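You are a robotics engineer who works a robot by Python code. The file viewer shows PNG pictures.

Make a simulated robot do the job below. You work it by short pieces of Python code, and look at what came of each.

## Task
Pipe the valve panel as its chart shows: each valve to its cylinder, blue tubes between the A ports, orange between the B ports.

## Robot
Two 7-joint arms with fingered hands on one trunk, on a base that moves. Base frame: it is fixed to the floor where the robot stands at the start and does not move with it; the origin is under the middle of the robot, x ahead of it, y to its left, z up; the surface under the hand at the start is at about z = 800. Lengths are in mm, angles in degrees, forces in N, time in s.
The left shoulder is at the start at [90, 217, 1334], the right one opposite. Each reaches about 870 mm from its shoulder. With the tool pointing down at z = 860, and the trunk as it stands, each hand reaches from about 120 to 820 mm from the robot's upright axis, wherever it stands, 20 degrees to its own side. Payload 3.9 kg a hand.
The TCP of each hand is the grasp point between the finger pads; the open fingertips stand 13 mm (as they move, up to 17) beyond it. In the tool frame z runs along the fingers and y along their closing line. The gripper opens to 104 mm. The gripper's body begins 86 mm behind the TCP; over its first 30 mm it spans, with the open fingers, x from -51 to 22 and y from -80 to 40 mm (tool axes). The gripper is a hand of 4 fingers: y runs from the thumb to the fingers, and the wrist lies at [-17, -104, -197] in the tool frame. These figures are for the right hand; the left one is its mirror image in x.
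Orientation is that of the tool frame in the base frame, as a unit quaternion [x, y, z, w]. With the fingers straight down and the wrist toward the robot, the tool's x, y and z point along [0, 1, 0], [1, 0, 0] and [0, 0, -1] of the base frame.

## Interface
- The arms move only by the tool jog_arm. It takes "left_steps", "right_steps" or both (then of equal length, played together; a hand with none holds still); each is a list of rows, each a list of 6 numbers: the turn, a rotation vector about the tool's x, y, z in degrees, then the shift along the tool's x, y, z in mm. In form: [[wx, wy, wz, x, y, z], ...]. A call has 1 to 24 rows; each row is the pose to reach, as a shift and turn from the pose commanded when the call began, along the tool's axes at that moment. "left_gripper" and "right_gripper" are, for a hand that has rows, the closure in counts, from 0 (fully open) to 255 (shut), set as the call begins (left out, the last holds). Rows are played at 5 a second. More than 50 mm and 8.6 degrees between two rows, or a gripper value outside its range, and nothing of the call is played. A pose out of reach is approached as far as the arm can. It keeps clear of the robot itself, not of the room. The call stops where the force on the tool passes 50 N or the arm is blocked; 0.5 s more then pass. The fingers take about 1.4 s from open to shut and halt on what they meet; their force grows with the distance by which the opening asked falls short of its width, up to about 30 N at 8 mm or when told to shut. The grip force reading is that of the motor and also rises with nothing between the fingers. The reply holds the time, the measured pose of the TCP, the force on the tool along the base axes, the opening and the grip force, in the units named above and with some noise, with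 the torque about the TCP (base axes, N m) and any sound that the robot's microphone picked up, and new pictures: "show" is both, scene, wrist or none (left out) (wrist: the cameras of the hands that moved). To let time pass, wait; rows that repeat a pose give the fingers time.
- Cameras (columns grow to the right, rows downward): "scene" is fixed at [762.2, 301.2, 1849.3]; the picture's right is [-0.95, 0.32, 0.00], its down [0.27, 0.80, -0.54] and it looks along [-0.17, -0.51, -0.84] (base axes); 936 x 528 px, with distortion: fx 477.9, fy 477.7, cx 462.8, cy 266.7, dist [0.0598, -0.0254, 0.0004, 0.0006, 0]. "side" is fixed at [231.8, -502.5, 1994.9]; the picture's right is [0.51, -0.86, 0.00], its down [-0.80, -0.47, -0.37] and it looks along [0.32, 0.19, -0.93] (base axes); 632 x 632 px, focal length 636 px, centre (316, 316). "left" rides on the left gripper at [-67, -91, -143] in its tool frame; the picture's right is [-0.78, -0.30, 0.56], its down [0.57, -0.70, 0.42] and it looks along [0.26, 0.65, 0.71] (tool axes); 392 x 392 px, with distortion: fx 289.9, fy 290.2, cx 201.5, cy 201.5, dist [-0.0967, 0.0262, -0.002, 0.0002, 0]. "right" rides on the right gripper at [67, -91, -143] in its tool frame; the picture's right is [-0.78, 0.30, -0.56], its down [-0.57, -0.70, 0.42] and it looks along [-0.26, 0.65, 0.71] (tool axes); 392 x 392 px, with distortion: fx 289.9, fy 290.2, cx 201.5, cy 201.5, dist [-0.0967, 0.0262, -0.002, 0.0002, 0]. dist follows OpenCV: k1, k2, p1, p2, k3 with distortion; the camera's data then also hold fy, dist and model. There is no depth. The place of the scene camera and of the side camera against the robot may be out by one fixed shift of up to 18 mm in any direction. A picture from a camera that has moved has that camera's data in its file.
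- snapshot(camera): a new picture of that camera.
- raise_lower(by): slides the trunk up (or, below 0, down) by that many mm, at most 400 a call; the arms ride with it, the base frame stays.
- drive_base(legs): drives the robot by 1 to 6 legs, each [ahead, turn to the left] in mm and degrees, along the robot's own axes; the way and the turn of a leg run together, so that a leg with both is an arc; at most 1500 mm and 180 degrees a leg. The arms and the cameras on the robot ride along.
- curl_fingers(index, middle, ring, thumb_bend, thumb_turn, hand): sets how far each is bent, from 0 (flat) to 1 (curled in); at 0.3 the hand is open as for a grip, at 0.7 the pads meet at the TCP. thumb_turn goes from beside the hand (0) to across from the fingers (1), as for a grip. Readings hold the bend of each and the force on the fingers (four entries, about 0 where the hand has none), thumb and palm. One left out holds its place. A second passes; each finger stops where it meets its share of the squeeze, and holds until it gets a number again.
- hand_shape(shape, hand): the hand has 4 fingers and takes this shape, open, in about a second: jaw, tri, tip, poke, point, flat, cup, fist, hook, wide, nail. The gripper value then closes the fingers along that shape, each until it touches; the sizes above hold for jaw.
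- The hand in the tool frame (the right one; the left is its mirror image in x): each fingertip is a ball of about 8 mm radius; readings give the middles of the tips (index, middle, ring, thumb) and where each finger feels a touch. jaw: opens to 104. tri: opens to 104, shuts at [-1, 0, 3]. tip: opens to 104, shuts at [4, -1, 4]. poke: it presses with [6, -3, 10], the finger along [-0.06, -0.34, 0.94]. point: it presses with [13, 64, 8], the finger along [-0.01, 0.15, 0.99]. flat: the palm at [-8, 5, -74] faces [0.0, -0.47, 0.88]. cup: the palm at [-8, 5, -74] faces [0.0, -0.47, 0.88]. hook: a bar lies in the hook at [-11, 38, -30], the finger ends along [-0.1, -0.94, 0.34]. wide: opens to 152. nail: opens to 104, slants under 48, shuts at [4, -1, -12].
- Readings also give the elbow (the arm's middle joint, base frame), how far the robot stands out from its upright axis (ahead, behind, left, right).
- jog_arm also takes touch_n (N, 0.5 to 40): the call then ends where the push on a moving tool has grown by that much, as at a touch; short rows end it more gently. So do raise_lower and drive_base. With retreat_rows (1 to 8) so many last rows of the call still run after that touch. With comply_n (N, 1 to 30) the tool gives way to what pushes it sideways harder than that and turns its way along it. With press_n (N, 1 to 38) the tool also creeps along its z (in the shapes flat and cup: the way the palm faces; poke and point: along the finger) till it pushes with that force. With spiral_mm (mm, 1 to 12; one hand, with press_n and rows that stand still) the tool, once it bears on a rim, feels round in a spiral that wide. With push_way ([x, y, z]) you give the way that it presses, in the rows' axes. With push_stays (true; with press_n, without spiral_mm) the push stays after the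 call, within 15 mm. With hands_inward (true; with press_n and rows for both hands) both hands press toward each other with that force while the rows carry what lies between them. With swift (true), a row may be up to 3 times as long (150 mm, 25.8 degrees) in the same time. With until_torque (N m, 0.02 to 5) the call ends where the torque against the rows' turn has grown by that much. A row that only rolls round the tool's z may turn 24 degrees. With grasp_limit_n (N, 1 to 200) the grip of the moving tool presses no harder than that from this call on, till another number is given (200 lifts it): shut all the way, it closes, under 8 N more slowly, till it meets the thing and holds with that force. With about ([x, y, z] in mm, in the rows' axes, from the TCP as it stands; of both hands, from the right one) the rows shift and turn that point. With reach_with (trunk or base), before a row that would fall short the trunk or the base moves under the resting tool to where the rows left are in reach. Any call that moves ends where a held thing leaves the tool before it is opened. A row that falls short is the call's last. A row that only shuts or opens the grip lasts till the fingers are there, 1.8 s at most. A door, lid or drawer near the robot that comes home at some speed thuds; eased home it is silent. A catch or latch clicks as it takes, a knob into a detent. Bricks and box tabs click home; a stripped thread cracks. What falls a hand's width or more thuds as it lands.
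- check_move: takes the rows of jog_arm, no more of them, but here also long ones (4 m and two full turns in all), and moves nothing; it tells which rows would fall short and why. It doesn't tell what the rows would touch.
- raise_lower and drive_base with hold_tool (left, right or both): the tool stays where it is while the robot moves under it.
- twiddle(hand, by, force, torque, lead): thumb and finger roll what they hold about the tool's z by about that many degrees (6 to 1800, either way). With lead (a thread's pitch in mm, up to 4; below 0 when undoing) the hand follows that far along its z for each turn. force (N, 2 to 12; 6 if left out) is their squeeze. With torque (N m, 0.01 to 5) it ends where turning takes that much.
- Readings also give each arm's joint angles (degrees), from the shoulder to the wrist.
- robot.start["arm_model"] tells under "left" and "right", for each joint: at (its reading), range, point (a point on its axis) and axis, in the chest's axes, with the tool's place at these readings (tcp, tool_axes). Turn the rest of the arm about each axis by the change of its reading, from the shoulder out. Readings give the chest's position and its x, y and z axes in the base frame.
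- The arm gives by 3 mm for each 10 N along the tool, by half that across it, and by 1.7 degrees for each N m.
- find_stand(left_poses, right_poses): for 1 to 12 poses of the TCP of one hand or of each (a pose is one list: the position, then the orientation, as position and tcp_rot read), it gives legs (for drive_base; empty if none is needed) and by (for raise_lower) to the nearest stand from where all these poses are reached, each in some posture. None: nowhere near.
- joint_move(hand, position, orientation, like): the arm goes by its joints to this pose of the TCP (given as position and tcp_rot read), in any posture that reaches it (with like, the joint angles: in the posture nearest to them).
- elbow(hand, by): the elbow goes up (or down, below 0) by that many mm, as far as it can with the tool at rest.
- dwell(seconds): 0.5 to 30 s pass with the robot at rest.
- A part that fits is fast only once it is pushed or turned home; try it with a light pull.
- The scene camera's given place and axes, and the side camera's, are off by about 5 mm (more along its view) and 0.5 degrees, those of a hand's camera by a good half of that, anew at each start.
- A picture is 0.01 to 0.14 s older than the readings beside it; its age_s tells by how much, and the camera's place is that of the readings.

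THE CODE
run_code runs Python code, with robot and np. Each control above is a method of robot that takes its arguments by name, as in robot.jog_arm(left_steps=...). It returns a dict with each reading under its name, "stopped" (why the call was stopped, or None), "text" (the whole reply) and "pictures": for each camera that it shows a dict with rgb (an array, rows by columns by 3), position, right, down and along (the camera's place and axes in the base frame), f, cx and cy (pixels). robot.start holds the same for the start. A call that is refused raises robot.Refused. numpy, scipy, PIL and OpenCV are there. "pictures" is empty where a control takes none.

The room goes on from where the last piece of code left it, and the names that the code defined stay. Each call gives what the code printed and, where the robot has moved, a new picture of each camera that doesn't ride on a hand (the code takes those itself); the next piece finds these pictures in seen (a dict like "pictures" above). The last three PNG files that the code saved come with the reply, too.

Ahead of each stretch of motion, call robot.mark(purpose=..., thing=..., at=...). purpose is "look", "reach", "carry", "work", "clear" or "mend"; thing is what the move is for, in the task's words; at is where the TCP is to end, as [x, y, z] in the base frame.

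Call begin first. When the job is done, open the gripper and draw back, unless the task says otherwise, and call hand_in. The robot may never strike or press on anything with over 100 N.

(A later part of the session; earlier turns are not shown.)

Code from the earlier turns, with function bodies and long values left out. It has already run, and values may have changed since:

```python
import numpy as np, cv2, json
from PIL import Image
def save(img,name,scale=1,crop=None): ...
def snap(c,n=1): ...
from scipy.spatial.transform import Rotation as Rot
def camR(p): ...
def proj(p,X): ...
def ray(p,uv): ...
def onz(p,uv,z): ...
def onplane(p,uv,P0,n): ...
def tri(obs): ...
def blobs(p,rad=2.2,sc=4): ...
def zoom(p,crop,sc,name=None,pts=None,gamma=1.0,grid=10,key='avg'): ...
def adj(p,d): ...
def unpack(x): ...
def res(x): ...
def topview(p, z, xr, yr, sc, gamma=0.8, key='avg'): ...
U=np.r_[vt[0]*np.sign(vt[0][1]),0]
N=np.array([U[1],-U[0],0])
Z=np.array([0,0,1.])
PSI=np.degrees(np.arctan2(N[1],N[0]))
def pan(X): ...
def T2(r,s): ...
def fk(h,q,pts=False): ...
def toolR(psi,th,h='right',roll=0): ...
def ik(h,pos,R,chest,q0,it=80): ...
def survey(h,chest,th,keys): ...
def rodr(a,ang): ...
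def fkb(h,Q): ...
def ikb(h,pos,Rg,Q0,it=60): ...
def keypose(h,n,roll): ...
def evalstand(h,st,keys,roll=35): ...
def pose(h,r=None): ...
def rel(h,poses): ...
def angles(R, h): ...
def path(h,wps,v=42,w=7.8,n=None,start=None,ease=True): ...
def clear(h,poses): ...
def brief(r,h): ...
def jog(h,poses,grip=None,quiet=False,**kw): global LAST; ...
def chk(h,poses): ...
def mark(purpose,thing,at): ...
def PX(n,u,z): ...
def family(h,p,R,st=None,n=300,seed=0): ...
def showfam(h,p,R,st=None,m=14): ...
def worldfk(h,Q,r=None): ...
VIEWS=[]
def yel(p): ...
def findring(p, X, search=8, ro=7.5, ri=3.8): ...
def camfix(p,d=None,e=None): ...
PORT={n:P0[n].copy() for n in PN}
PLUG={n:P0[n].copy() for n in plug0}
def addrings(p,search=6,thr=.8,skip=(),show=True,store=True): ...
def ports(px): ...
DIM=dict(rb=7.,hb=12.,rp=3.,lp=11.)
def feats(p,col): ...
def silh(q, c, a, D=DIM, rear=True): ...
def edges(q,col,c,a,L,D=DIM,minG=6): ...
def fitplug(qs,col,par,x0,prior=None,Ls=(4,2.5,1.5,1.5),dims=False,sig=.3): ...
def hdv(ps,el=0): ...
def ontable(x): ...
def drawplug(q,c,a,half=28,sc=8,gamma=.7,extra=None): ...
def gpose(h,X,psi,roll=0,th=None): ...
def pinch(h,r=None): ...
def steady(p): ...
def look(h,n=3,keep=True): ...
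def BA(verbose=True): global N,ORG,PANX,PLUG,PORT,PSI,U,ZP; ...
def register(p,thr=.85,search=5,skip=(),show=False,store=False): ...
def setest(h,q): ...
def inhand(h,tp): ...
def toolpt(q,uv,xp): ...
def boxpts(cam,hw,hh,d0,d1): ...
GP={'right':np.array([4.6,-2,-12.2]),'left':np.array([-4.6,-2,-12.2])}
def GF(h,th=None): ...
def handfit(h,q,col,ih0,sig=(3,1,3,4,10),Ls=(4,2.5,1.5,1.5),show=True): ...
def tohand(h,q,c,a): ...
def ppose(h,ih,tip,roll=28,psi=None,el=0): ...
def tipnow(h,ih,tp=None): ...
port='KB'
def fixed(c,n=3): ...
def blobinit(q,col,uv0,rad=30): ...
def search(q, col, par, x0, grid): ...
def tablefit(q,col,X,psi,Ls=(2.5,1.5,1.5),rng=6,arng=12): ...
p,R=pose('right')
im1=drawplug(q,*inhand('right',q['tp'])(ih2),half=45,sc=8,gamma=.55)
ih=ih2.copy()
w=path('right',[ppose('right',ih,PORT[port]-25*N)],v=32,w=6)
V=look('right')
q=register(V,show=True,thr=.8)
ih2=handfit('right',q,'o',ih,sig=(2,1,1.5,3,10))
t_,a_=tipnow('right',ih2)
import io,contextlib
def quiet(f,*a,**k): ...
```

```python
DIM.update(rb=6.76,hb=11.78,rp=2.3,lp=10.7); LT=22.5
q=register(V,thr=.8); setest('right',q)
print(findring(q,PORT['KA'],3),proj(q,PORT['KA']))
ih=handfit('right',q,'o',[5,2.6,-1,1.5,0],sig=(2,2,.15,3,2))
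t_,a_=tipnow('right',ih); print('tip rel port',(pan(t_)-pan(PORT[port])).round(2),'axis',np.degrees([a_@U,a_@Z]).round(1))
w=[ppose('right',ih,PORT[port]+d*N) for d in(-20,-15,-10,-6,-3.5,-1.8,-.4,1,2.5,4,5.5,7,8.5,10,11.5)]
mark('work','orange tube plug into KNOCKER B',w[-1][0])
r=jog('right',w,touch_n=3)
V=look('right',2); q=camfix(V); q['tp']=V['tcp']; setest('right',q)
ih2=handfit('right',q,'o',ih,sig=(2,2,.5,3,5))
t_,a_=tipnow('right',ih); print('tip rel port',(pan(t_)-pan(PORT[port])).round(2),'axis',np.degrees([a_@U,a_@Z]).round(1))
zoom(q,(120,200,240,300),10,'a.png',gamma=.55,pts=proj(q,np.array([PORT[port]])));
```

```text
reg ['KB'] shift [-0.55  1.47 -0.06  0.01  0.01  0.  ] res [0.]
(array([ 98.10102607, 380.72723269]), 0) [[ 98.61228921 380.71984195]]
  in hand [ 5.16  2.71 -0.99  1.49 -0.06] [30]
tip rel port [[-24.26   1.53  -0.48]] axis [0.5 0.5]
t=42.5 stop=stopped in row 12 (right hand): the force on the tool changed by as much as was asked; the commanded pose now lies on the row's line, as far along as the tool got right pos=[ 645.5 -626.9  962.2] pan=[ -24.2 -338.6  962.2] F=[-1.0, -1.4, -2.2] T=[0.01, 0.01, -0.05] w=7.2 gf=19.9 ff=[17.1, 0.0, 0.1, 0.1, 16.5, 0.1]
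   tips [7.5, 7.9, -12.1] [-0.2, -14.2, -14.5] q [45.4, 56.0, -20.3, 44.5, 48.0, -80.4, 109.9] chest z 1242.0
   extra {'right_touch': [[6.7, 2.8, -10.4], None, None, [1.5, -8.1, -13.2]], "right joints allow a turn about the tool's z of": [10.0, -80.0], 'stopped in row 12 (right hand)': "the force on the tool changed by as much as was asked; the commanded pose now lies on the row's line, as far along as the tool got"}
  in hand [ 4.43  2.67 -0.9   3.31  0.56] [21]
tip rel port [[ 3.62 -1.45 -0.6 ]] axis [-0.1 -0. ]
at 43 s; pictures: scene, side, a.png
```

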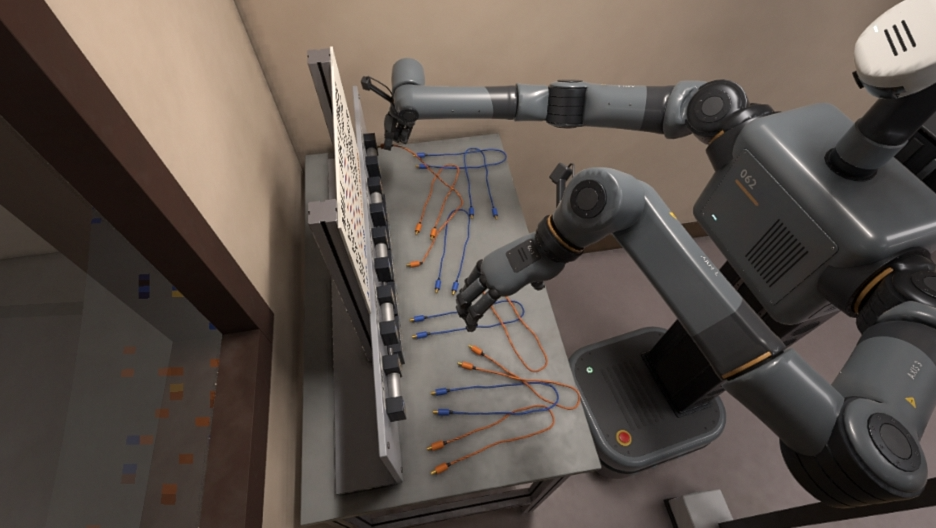

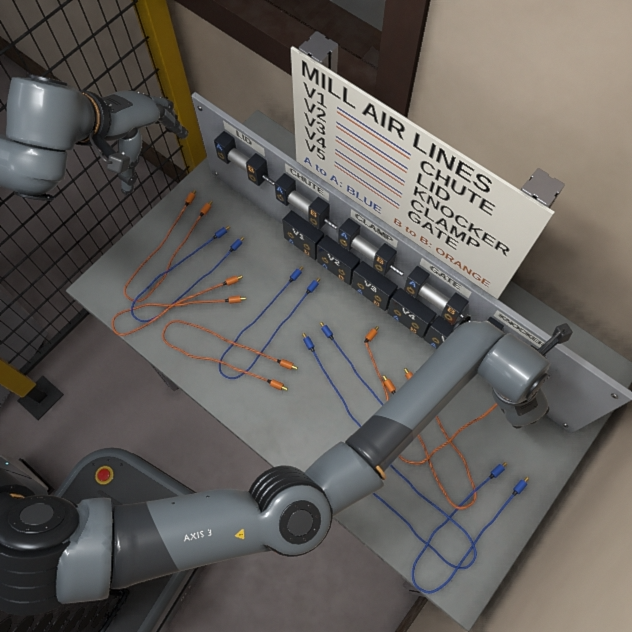

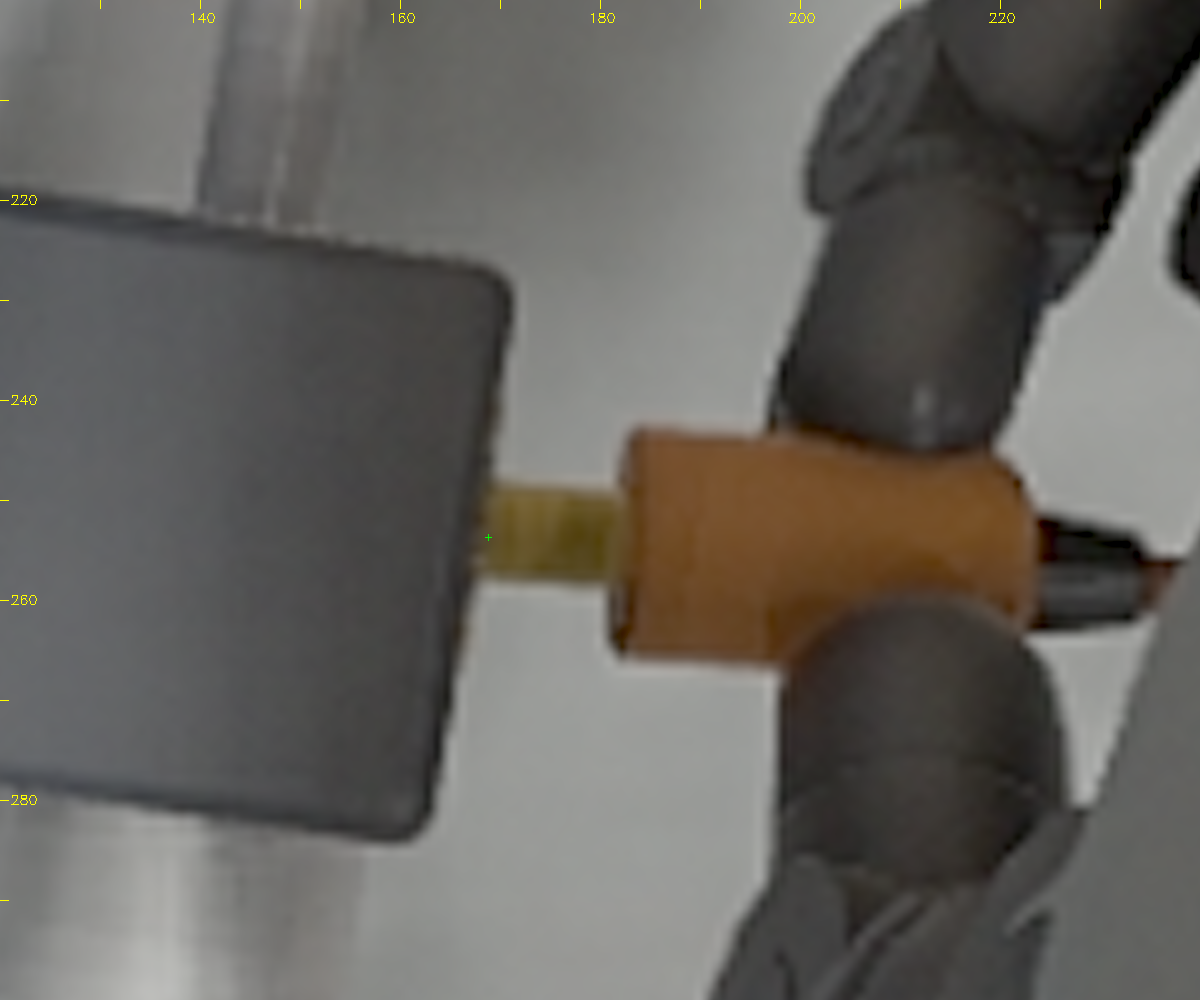

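```python
p,R=pose('right')
w=[(p+d*N-Z*.7,R) for d in(1.2,2.5,3.8,5,6.2,7.4,8.6,9.8,11,12)]
r=jog('right',w,touch_n=12)
print([l for l in r['text'].split('\n') if 'sound' in l or 'click' in l or 'hear' in l])
V=look('right',2); q=camfix(V); q['tp']=V['tcp']; setest('right',q)
ih2=handfit('right',q,'o',ih,sig=(2,2,.5,3,5))
zoom(q,(120,200,240,300),10,'a.png',gamma=.55,pts=proj(q,np.array([PORT[port]])));
```

```text
t=45.1 stop=stopped in row 10 (right hand): the force on the tool changed by as much as was asked; the commanded pose now lies on the row's line, as far along as the tool got right pos=[ 648.8 -628.7  960.2] pan=[ -20.7 -339.9  960.2] F=[-7.0, -0.4, -0.7] T=[0.01, -0.07, -0.09] w=6.5 gf=26.4 ff=[24.5, 0.0, 0.0, 0.0, 23.7, 0.1]
   tips [8.3, 8.2, -13.4] [-0.9, -12.1, -14.3] q [47.9, 54.9, -21.5, 40.5, 47.7, -79.7, 108.8] chest z 1241.3
   extra {'right_touch': [[5.8, 3.8, -11.7], None, None, [0.9, -7.2, -12.7]], "right joints allow a turn about the tool's z of": [0.0, -80.0], 'stopped in row 10 (right hand)': "the force on the tool changed by as much as was asked; the commanded pose now lies on the row's line, as far along as the tool got"}
[]
  in hand [ 2.82  2.12 -0.92  6.24 -0.64] [16]
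at 45 s; pictures: scene, side, a.png
```

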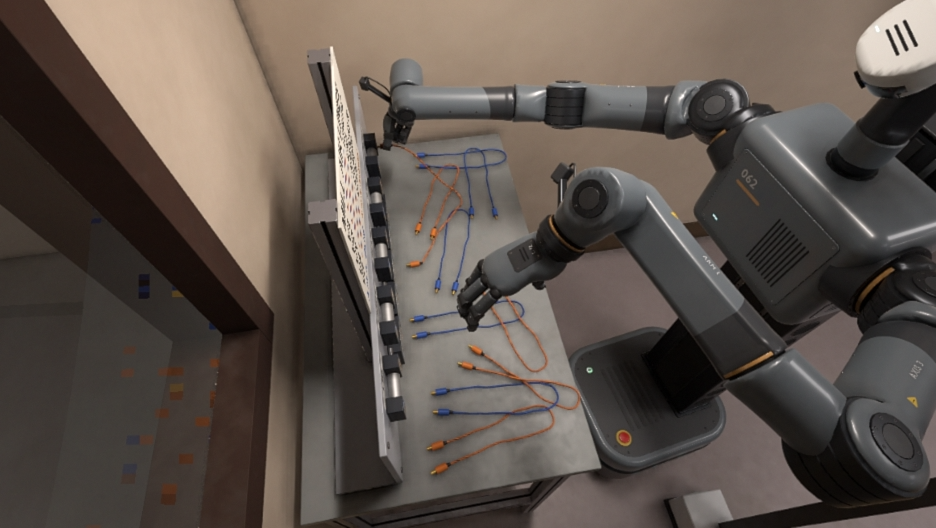

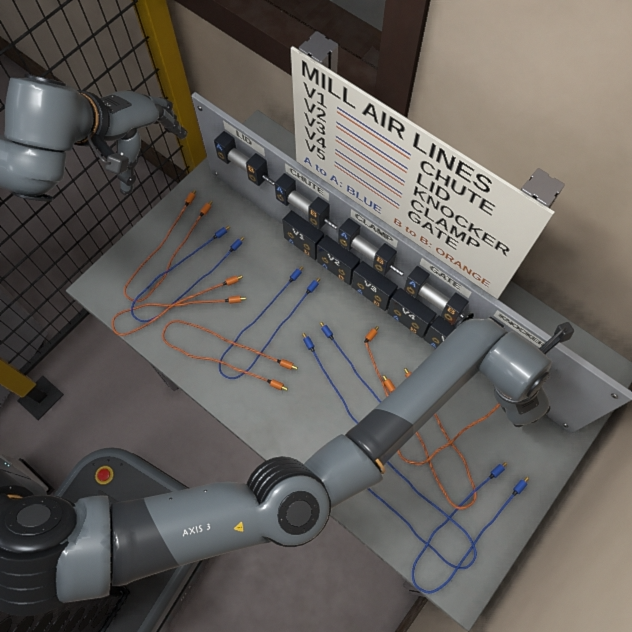

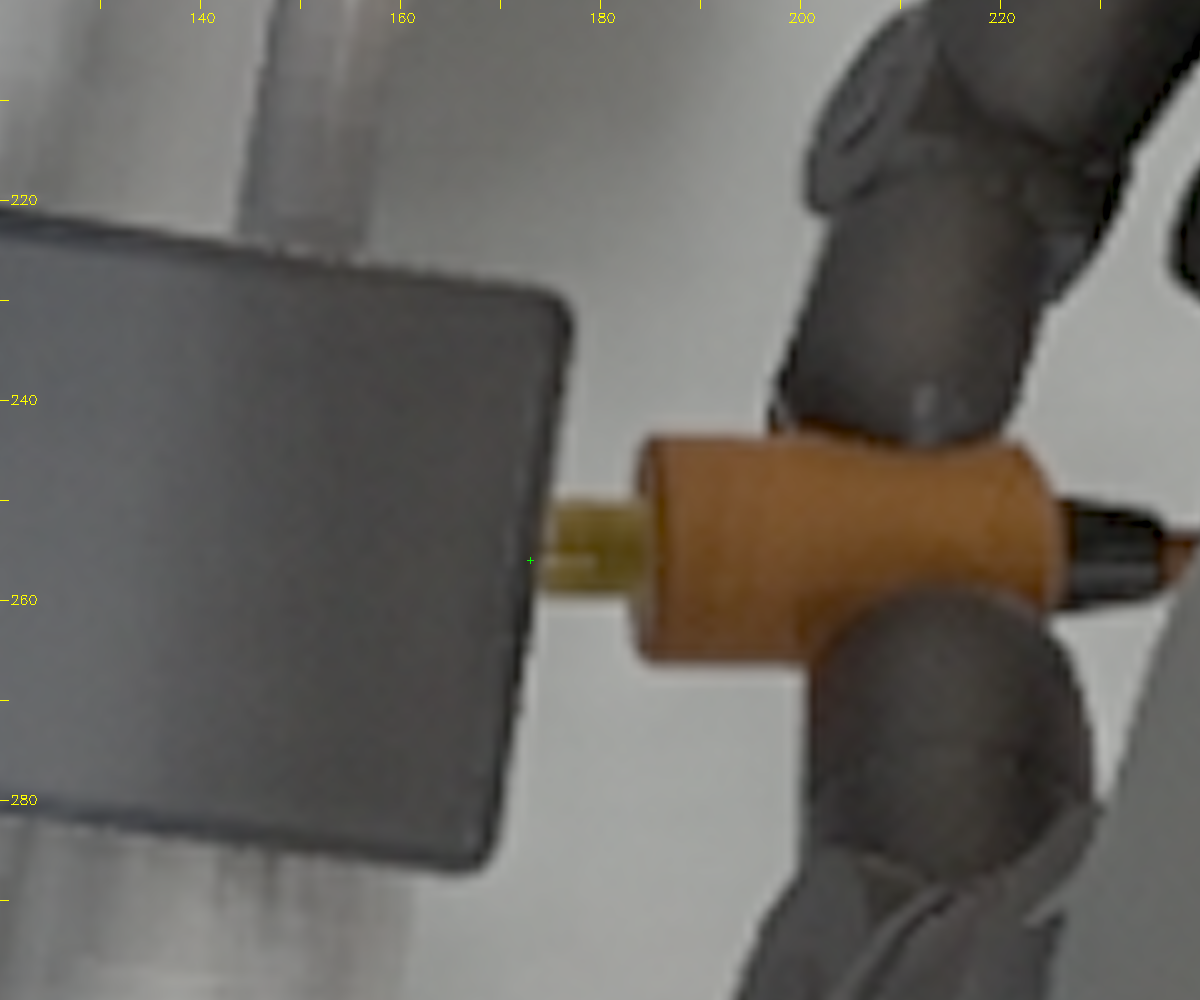

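```python
p,R=pose('right')
w=[(p+U*1.8,R),(p+U*3.5,R),(p+U*3.5,R),(p+U*3.5,R)]
r=jog('right',w)
V=look('right',2); q=camfix(V); q['tp']=V['tcp']; setest('right',q)
ih2=handfit('right',q,'o',ih2,sig=(2,2,.5,3,5))
zoom(q,(120,200,240,300),10,'a.png',gamma=.55,pts=proj(q,np.array([PORT[port]-k*N for k in(0,10,20,30,40)])));
```

```text
t=46.0 stop=None right pos=[ 648.3 -627.9  962. ] pan=[ -21.3 -339.2  962. ] F=[-5.6, -3.4, -0.6] T=[0.04, 0.01, -0.08] w=6.6 gf=25.7 ff=[26.6, 0.0, 0.1, 0.1, 22.9, 0.0]
   tips [8.3, 8.4, -12.2] [-0.9, -12.1, -14.3] q [46.5, 55.2, -20.7, 42.9, 47.5, -80.0, 109.7] chest z 1241.9
   extra {'left_mean force': [0.51, 0.44, 0.12], 'right_mean force': [-6.59, -3.42, -1.14], 'right_touch': [[6.3, 5.1, -11.2], None, None, [1.5, -7.3, -14.4]], "right joints allow a turn about the tool's z of": [0.0, -80.0]}
  in hand [ 3.17  1.51 -0.9   4.42  0.42] [19]
at 46 s; pictures: scene, side, a.png
```

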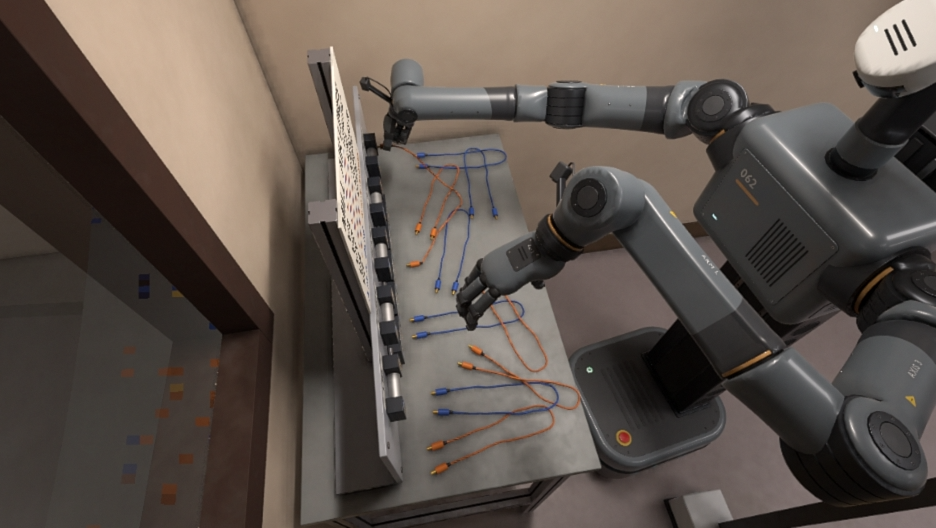

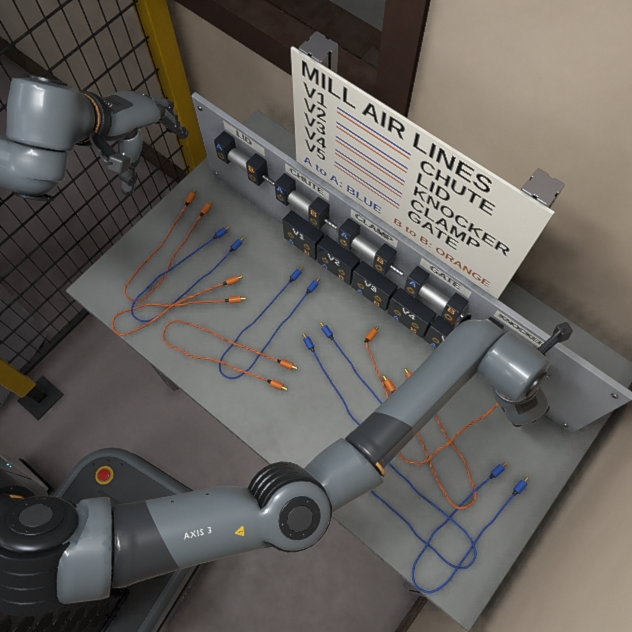

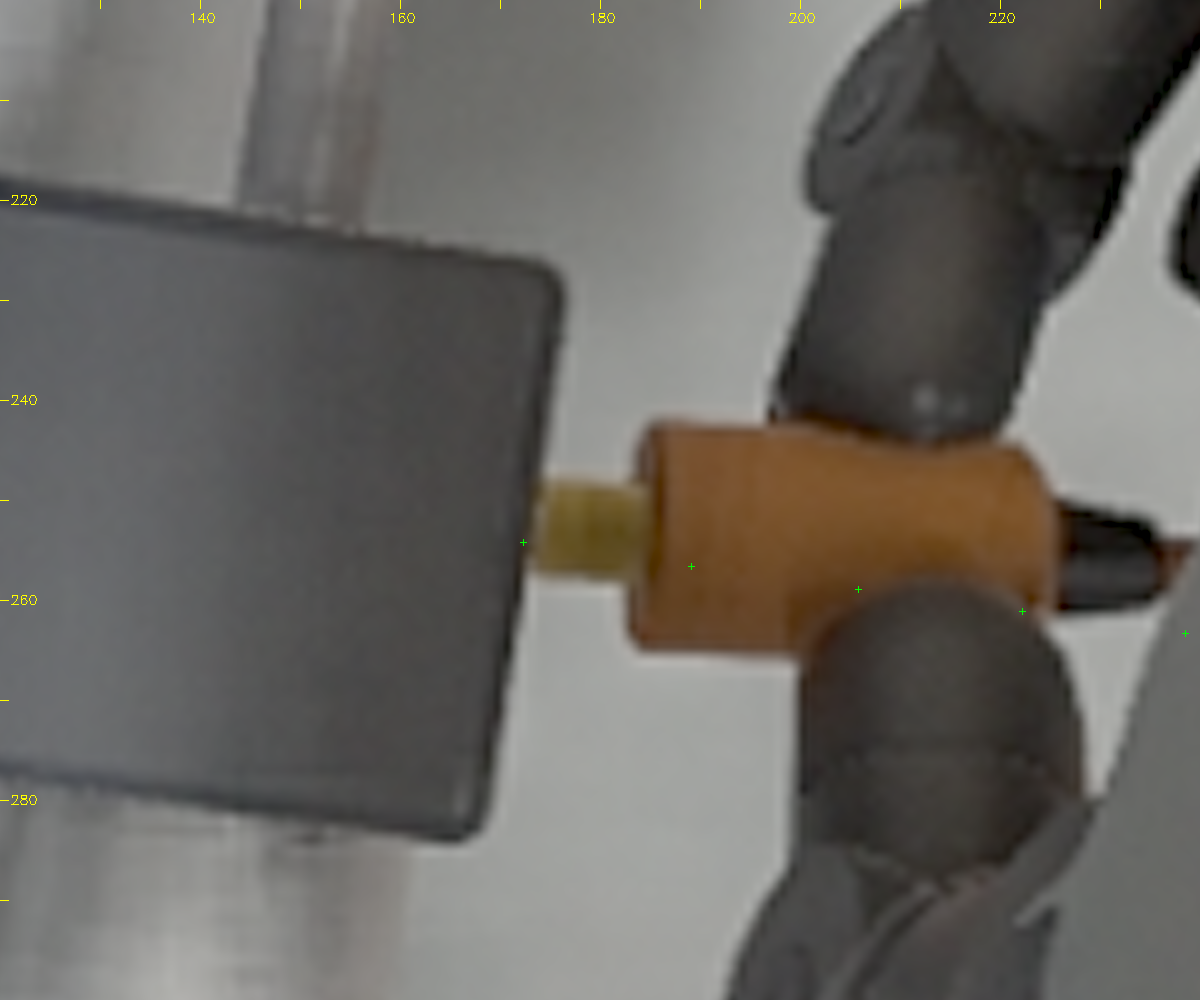

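```python
def about(tp,X,axis,deg,shift=0):
    Rr=Rot.from_rotvec(np.array(axis)*np.radians(deg)).as_matrix(); return X+Rr@(tp[0]-X)+shift,Rr@tp[1]
tp=pose('right')
w=[about(tp,PORT[port]+2*N,Z,-6*f,-1.7*f*U) for f in(.33,.67,1,1,1)]
chk('right',w)
r=jog('right',w)
V=look('right',2); q=camfix(V); q['tp']=V['tcp']; setest('right',q)
ih2=handfit('right',q,'o',ih2,sig=(2,2,.5,3,5))
zoom(q,(120,200,240,300),10,'a.png',gamma=.55,pts=proj(q,np.array([PORT[port]-k*N for k in(0,10,20,30,40)])));
```

```text
check: every row is in reach
right fingertips at the last pose, as now bent (base frame): [[649.0, -638.0, 969.0], [617.0, -631.0, 1007.0], [600.0, -619.0, 1010.0], [650.0, -618.0, 979.0]] ('table', (np.float64(154.2), 0, 1), 'panel', (np.float64(8.3), 2, 5))
t=47.2 stop=None right pos=[ 649.7 -624.4  961.5] pan=[ -20.4 -335.5  961.5] F=[-5.0, -0.9, -1.6] T=[-0.01, -0.02, -0.05] w=7.2 gf=26.2 ff=[28.1, 0.0, 0.1, 0.1, 25.4, 0.0]
   tips [8.3, 8.4, -12.2] [0.1, -12.6, -14.2] q [46.1, 54.7, -20.3, 44.1, 45.7, -81.6, 116.4] chest z 1240.8
   extra {'left_mean force': [0.21, 0.03, 0.01], 'right_mean force': [-6.46, -0.5, -1.26], 'right_touch': [[8.2, 4.0, -10.7], None, None, [1.1, -8.3, -12.8]], "right joints allow a turn about the tool's z of": [10.0, -90.0]}
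  in hand [ 3.89  1.82 -0.81  4.9   3.39] [22]
at 47 s; pictures: scene, side, a.png
```

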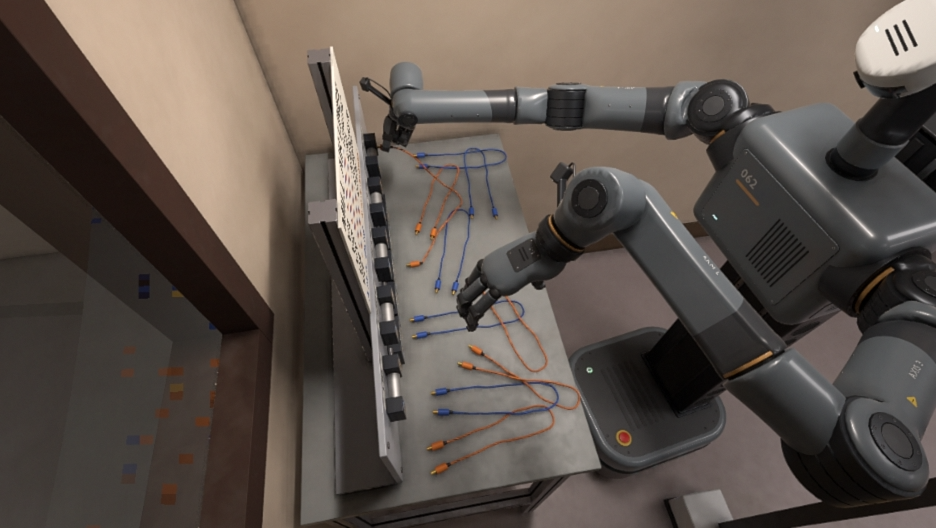

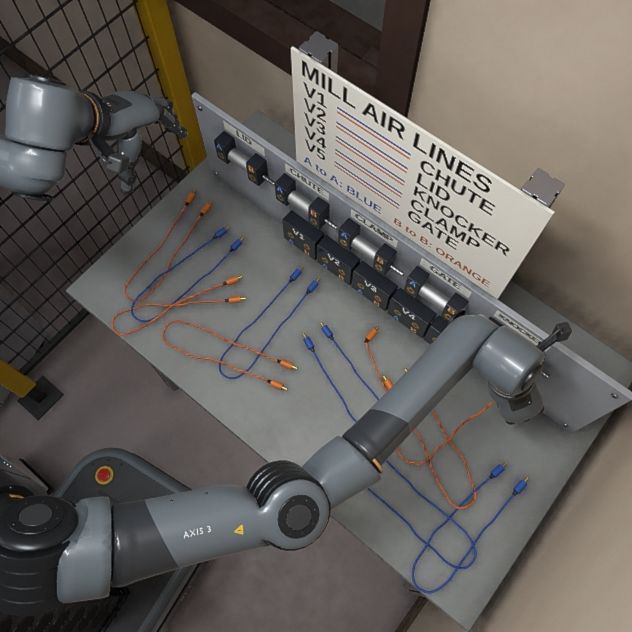

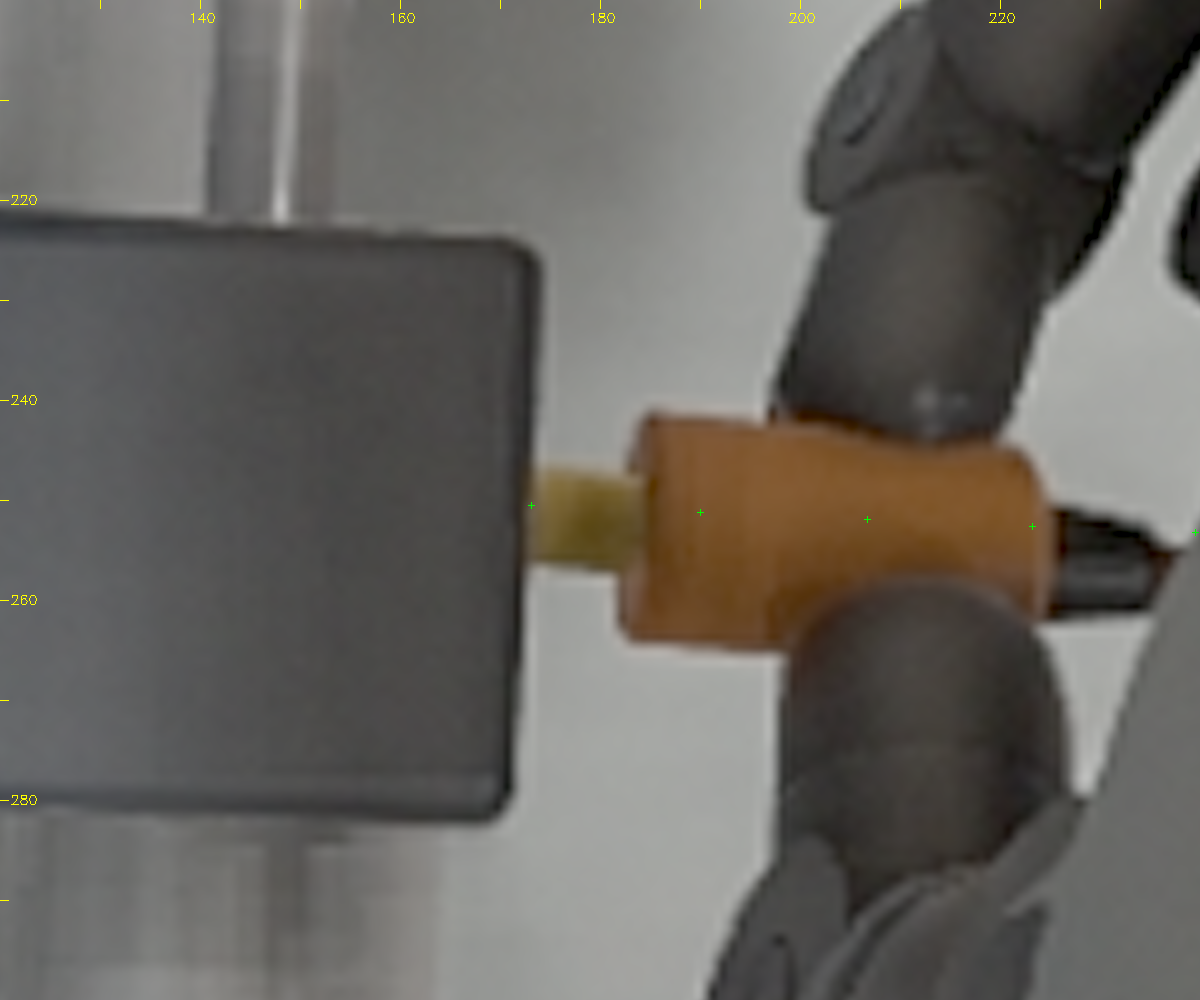

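```python
def sounds(r): 
    base=('t:','left_','right_','trunk','robot x','stands out','chest','right joints','left joints','stopped')
    return [l for l in r['text'].split('\n') if not l.startswith(base)]
p,R=pose('right')
w=[(p+d*N+Z*.8,R) for d in(1.5,3,4.5,6,7.5,9,10.5,12,13.5,15)]
r=jog('right',w,touch_n=14)
print(sounds(r))
V=look('right',2); q=camfix(V); q['tp']=V['tcp']; setest('right',q)
ih2=handfit('right',q,'o',ih2,sig=(2,2,.5,3,5))
zoom(q,(120,200,240,300),10,'a.png',gamma=.55,pts=proj(q,np.array([PORT[port]-k*N for k in(0,10,20,30,40)])));
```

```text
t=49.7 stop=stopped in row 10 (right hand): the force on the tool changed by as much as was asked; the commanded pose now lies on the row's line, as far along as the tool got right pos=[ 656.7 -627.3  961.8] pan=[ -13.1 -337.3  961.8] F=[-6.4, -0.5, 2.0] T=[0.0, -0.05, -0.1] w=7.4 gf=26.3 ff=[23.6, 0.0, 0.1, 0.0, 22.8, 0.0]
   tips [7.6, 8.6, -12.7] [-2.9, -11.9, -14.5] q [51.5, 52.6, -22.8, 35.5, 45.2, -79.4, 113.9] chest z 1241.5
   extra {'right_touch': [[7.6, 3.7, -12.2], None, None, [0.3, -7.2, -15.3]], "right joints allow a turn about the tool's z of": [0.0, -90.0], 'heard': 'snap', 'stopped in row 10 (right hand)': "the force on the tool changed by as much as was asked; the commanded pose now lies on the row's line, as far along as the tool got"}
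['heard: snap']
  in hand [ 1.92  2.04 -0.74 10.8   2.5 ] [11]
at 50 s; pictures: scene, side, a.png
```

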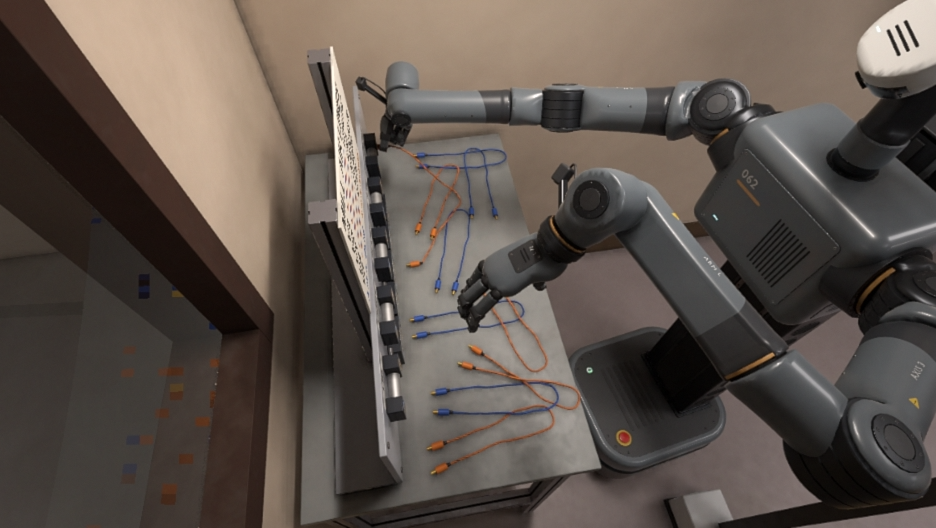

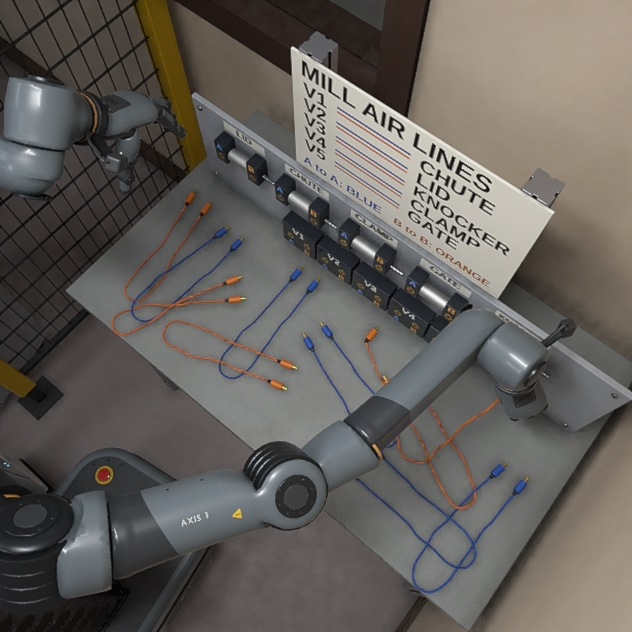

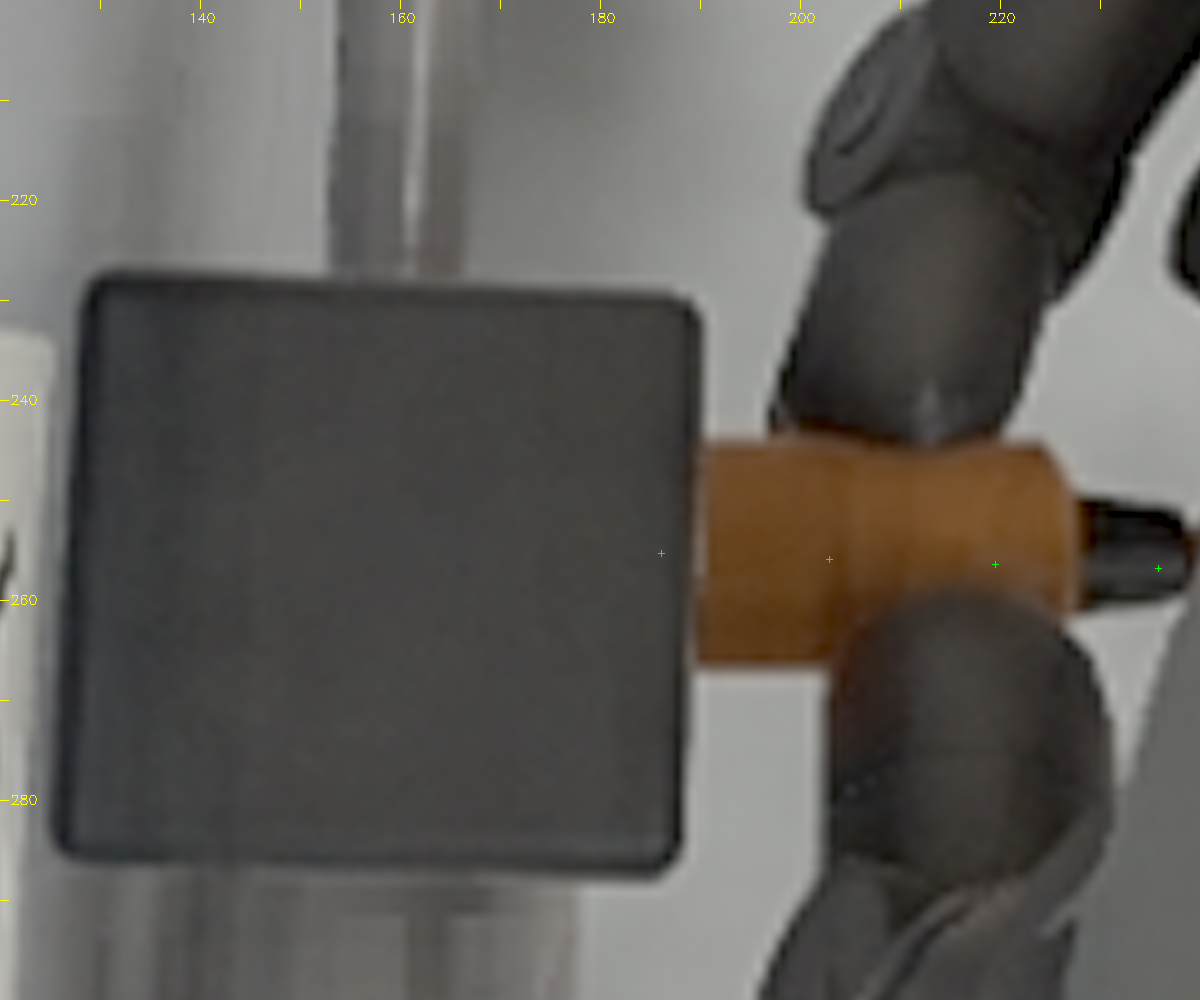

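```python
p,R=pose('right')
r=jog('right',[(p-d*N,R) for d in(2,4,5,5)])
print(sounds(r))
V=look('right',2); q=camfix(V); q['tp']=V['tcp']; setest('right',q)
zoom(q,(120,200,240,300),6,'a.png',gamma=.55,pts=proj(q,np.array([PORT[port]-k*N for k in(0,10,23.5)])));
```

```text
t=50.6 stop=None right pos=[ 654.1 -628.2  961.3] pan=[ -15.5 -338.6  961.3] F=[3.1, -1.8, 3.1] T=[0.0, 0.1, -0.05] w=7.0 gf=25.6 ff=[24.2, 0.0, 0.1, 0.0, 22.8, 0.0]
   tips [7.6, 8.6, -12.7] [-1.9, -12.2, -15.4] q [49.1, 53.5, -21.3, 39.5, 45.1, -80.5, 114.9] chest z 1240.5
   extra {'right_touch': [[7.0, 3.7, -11.4], None, None, [-0.2, -7.5, -13.9]], "right joints allow a turn about the tool's z of": [0.0, -90.0]}
[]
at 51 s; pictures: scene, side, a.png
```

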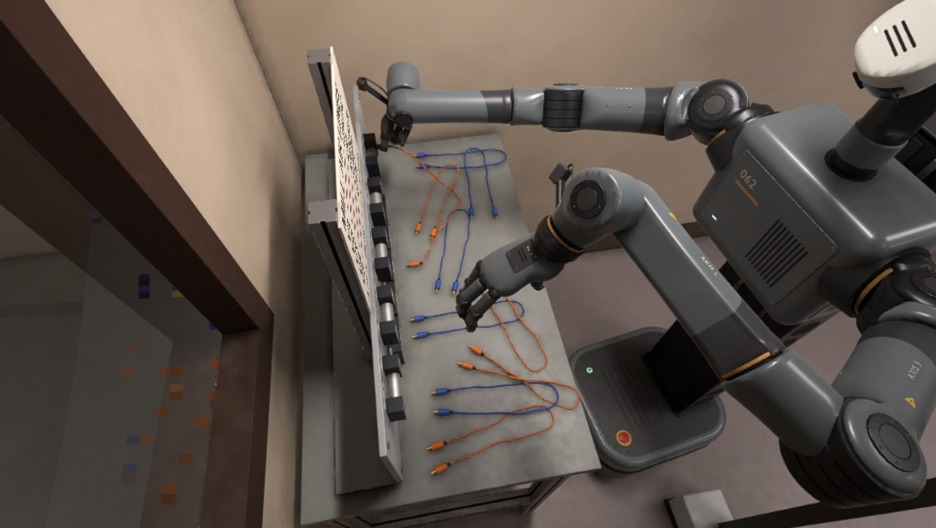

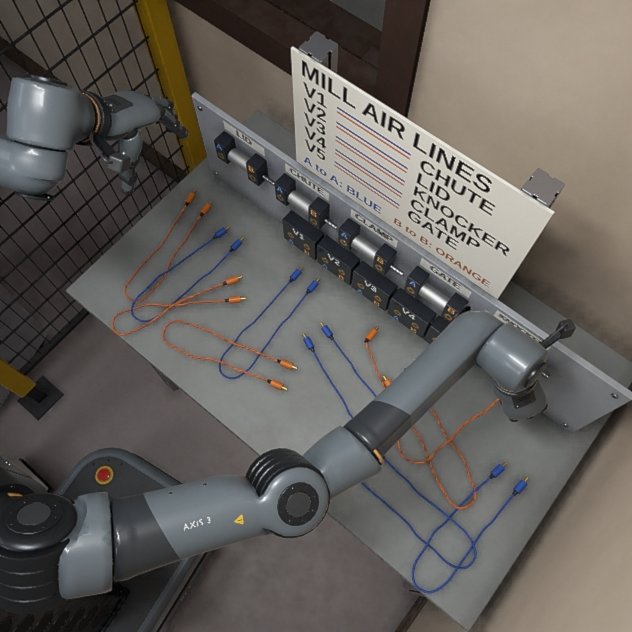

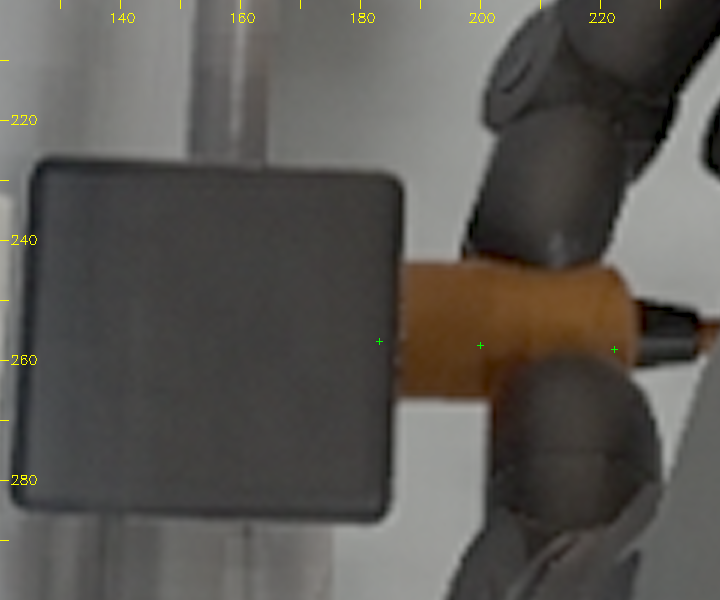

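```python
def tableview(name='a.png',hs=('side','scene'),sc=1.7,xr=(270,800),yr=(-800,200)):
    global FX
    FX={c:fixed(c) for c in hs}
    Image.fromarray(np.vstack([topview(FX[c],804,xr,yr,sc) for c in hs])).save(name)
def locate(c,col,X,psi=None,rng=6):
    q=FX[c] if isinstance(c,str) else c
    if psi is None: return tablefit(q,col,X,0,Ls=(1.5,1,1),rng=rng,arng=180)
    return tablefit(q,col,X,psi,Ls=(1.5,1,1),rng=rng,arng=24)
def grasp_target(X,psi,back=4,side=0,yaw=0):
    return X-back*hdv(psi)+side*hdv(psi+90),psi+yaw
def leave(h,nxt,via=(),v=40,w=7.5,lift=30):
    # rows that let go of a seated plug, rise off it and flow on to the next poses
    p,R=pose(h); F=R@GF(h); d=.85*F[:,2]-.55*F[:,0]
    a=(p+d*lift,R)
    head=[(p+.8*F[:,0],R),(p+.8*F[:,0]+1.5*d,R),(p+d*lift*.35,R),a]
    return head+path(h,list(via)+list(nxt),v=v,w=w,start=a)
tableview()
Xa,ha=locate('side','o',(653.65,-367.9),-1)
Xg,hd=grasp_target(Xa,ha)
w=leave('right',[gpose('right',Xg+[0,0,13],hd)],via=[gpose('right',PX(-95,-215,990),PSI+4,14),gpose('right',Xg+[-8,-6,60],hd,2)])
print(len(w)); chk('right',w);
```

```text
plug [ 657.83 -366.24   -8.44] pan [-52. -79.] [44]
15
check: every row is in reach
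right fingertips at the last pose, as now bent (base frame): [[652.0, -375.0, 822.0], [621.0, -355.0, 855.0], [603.0, -345.0, 854.0], [649.0, -353.0, 821.0]] ('table', (np.float64(12.2), 14, 0), 'panel', (np.float64(1.2), 0, 5))
at 51 s; pictures: scene, side, a.png
```

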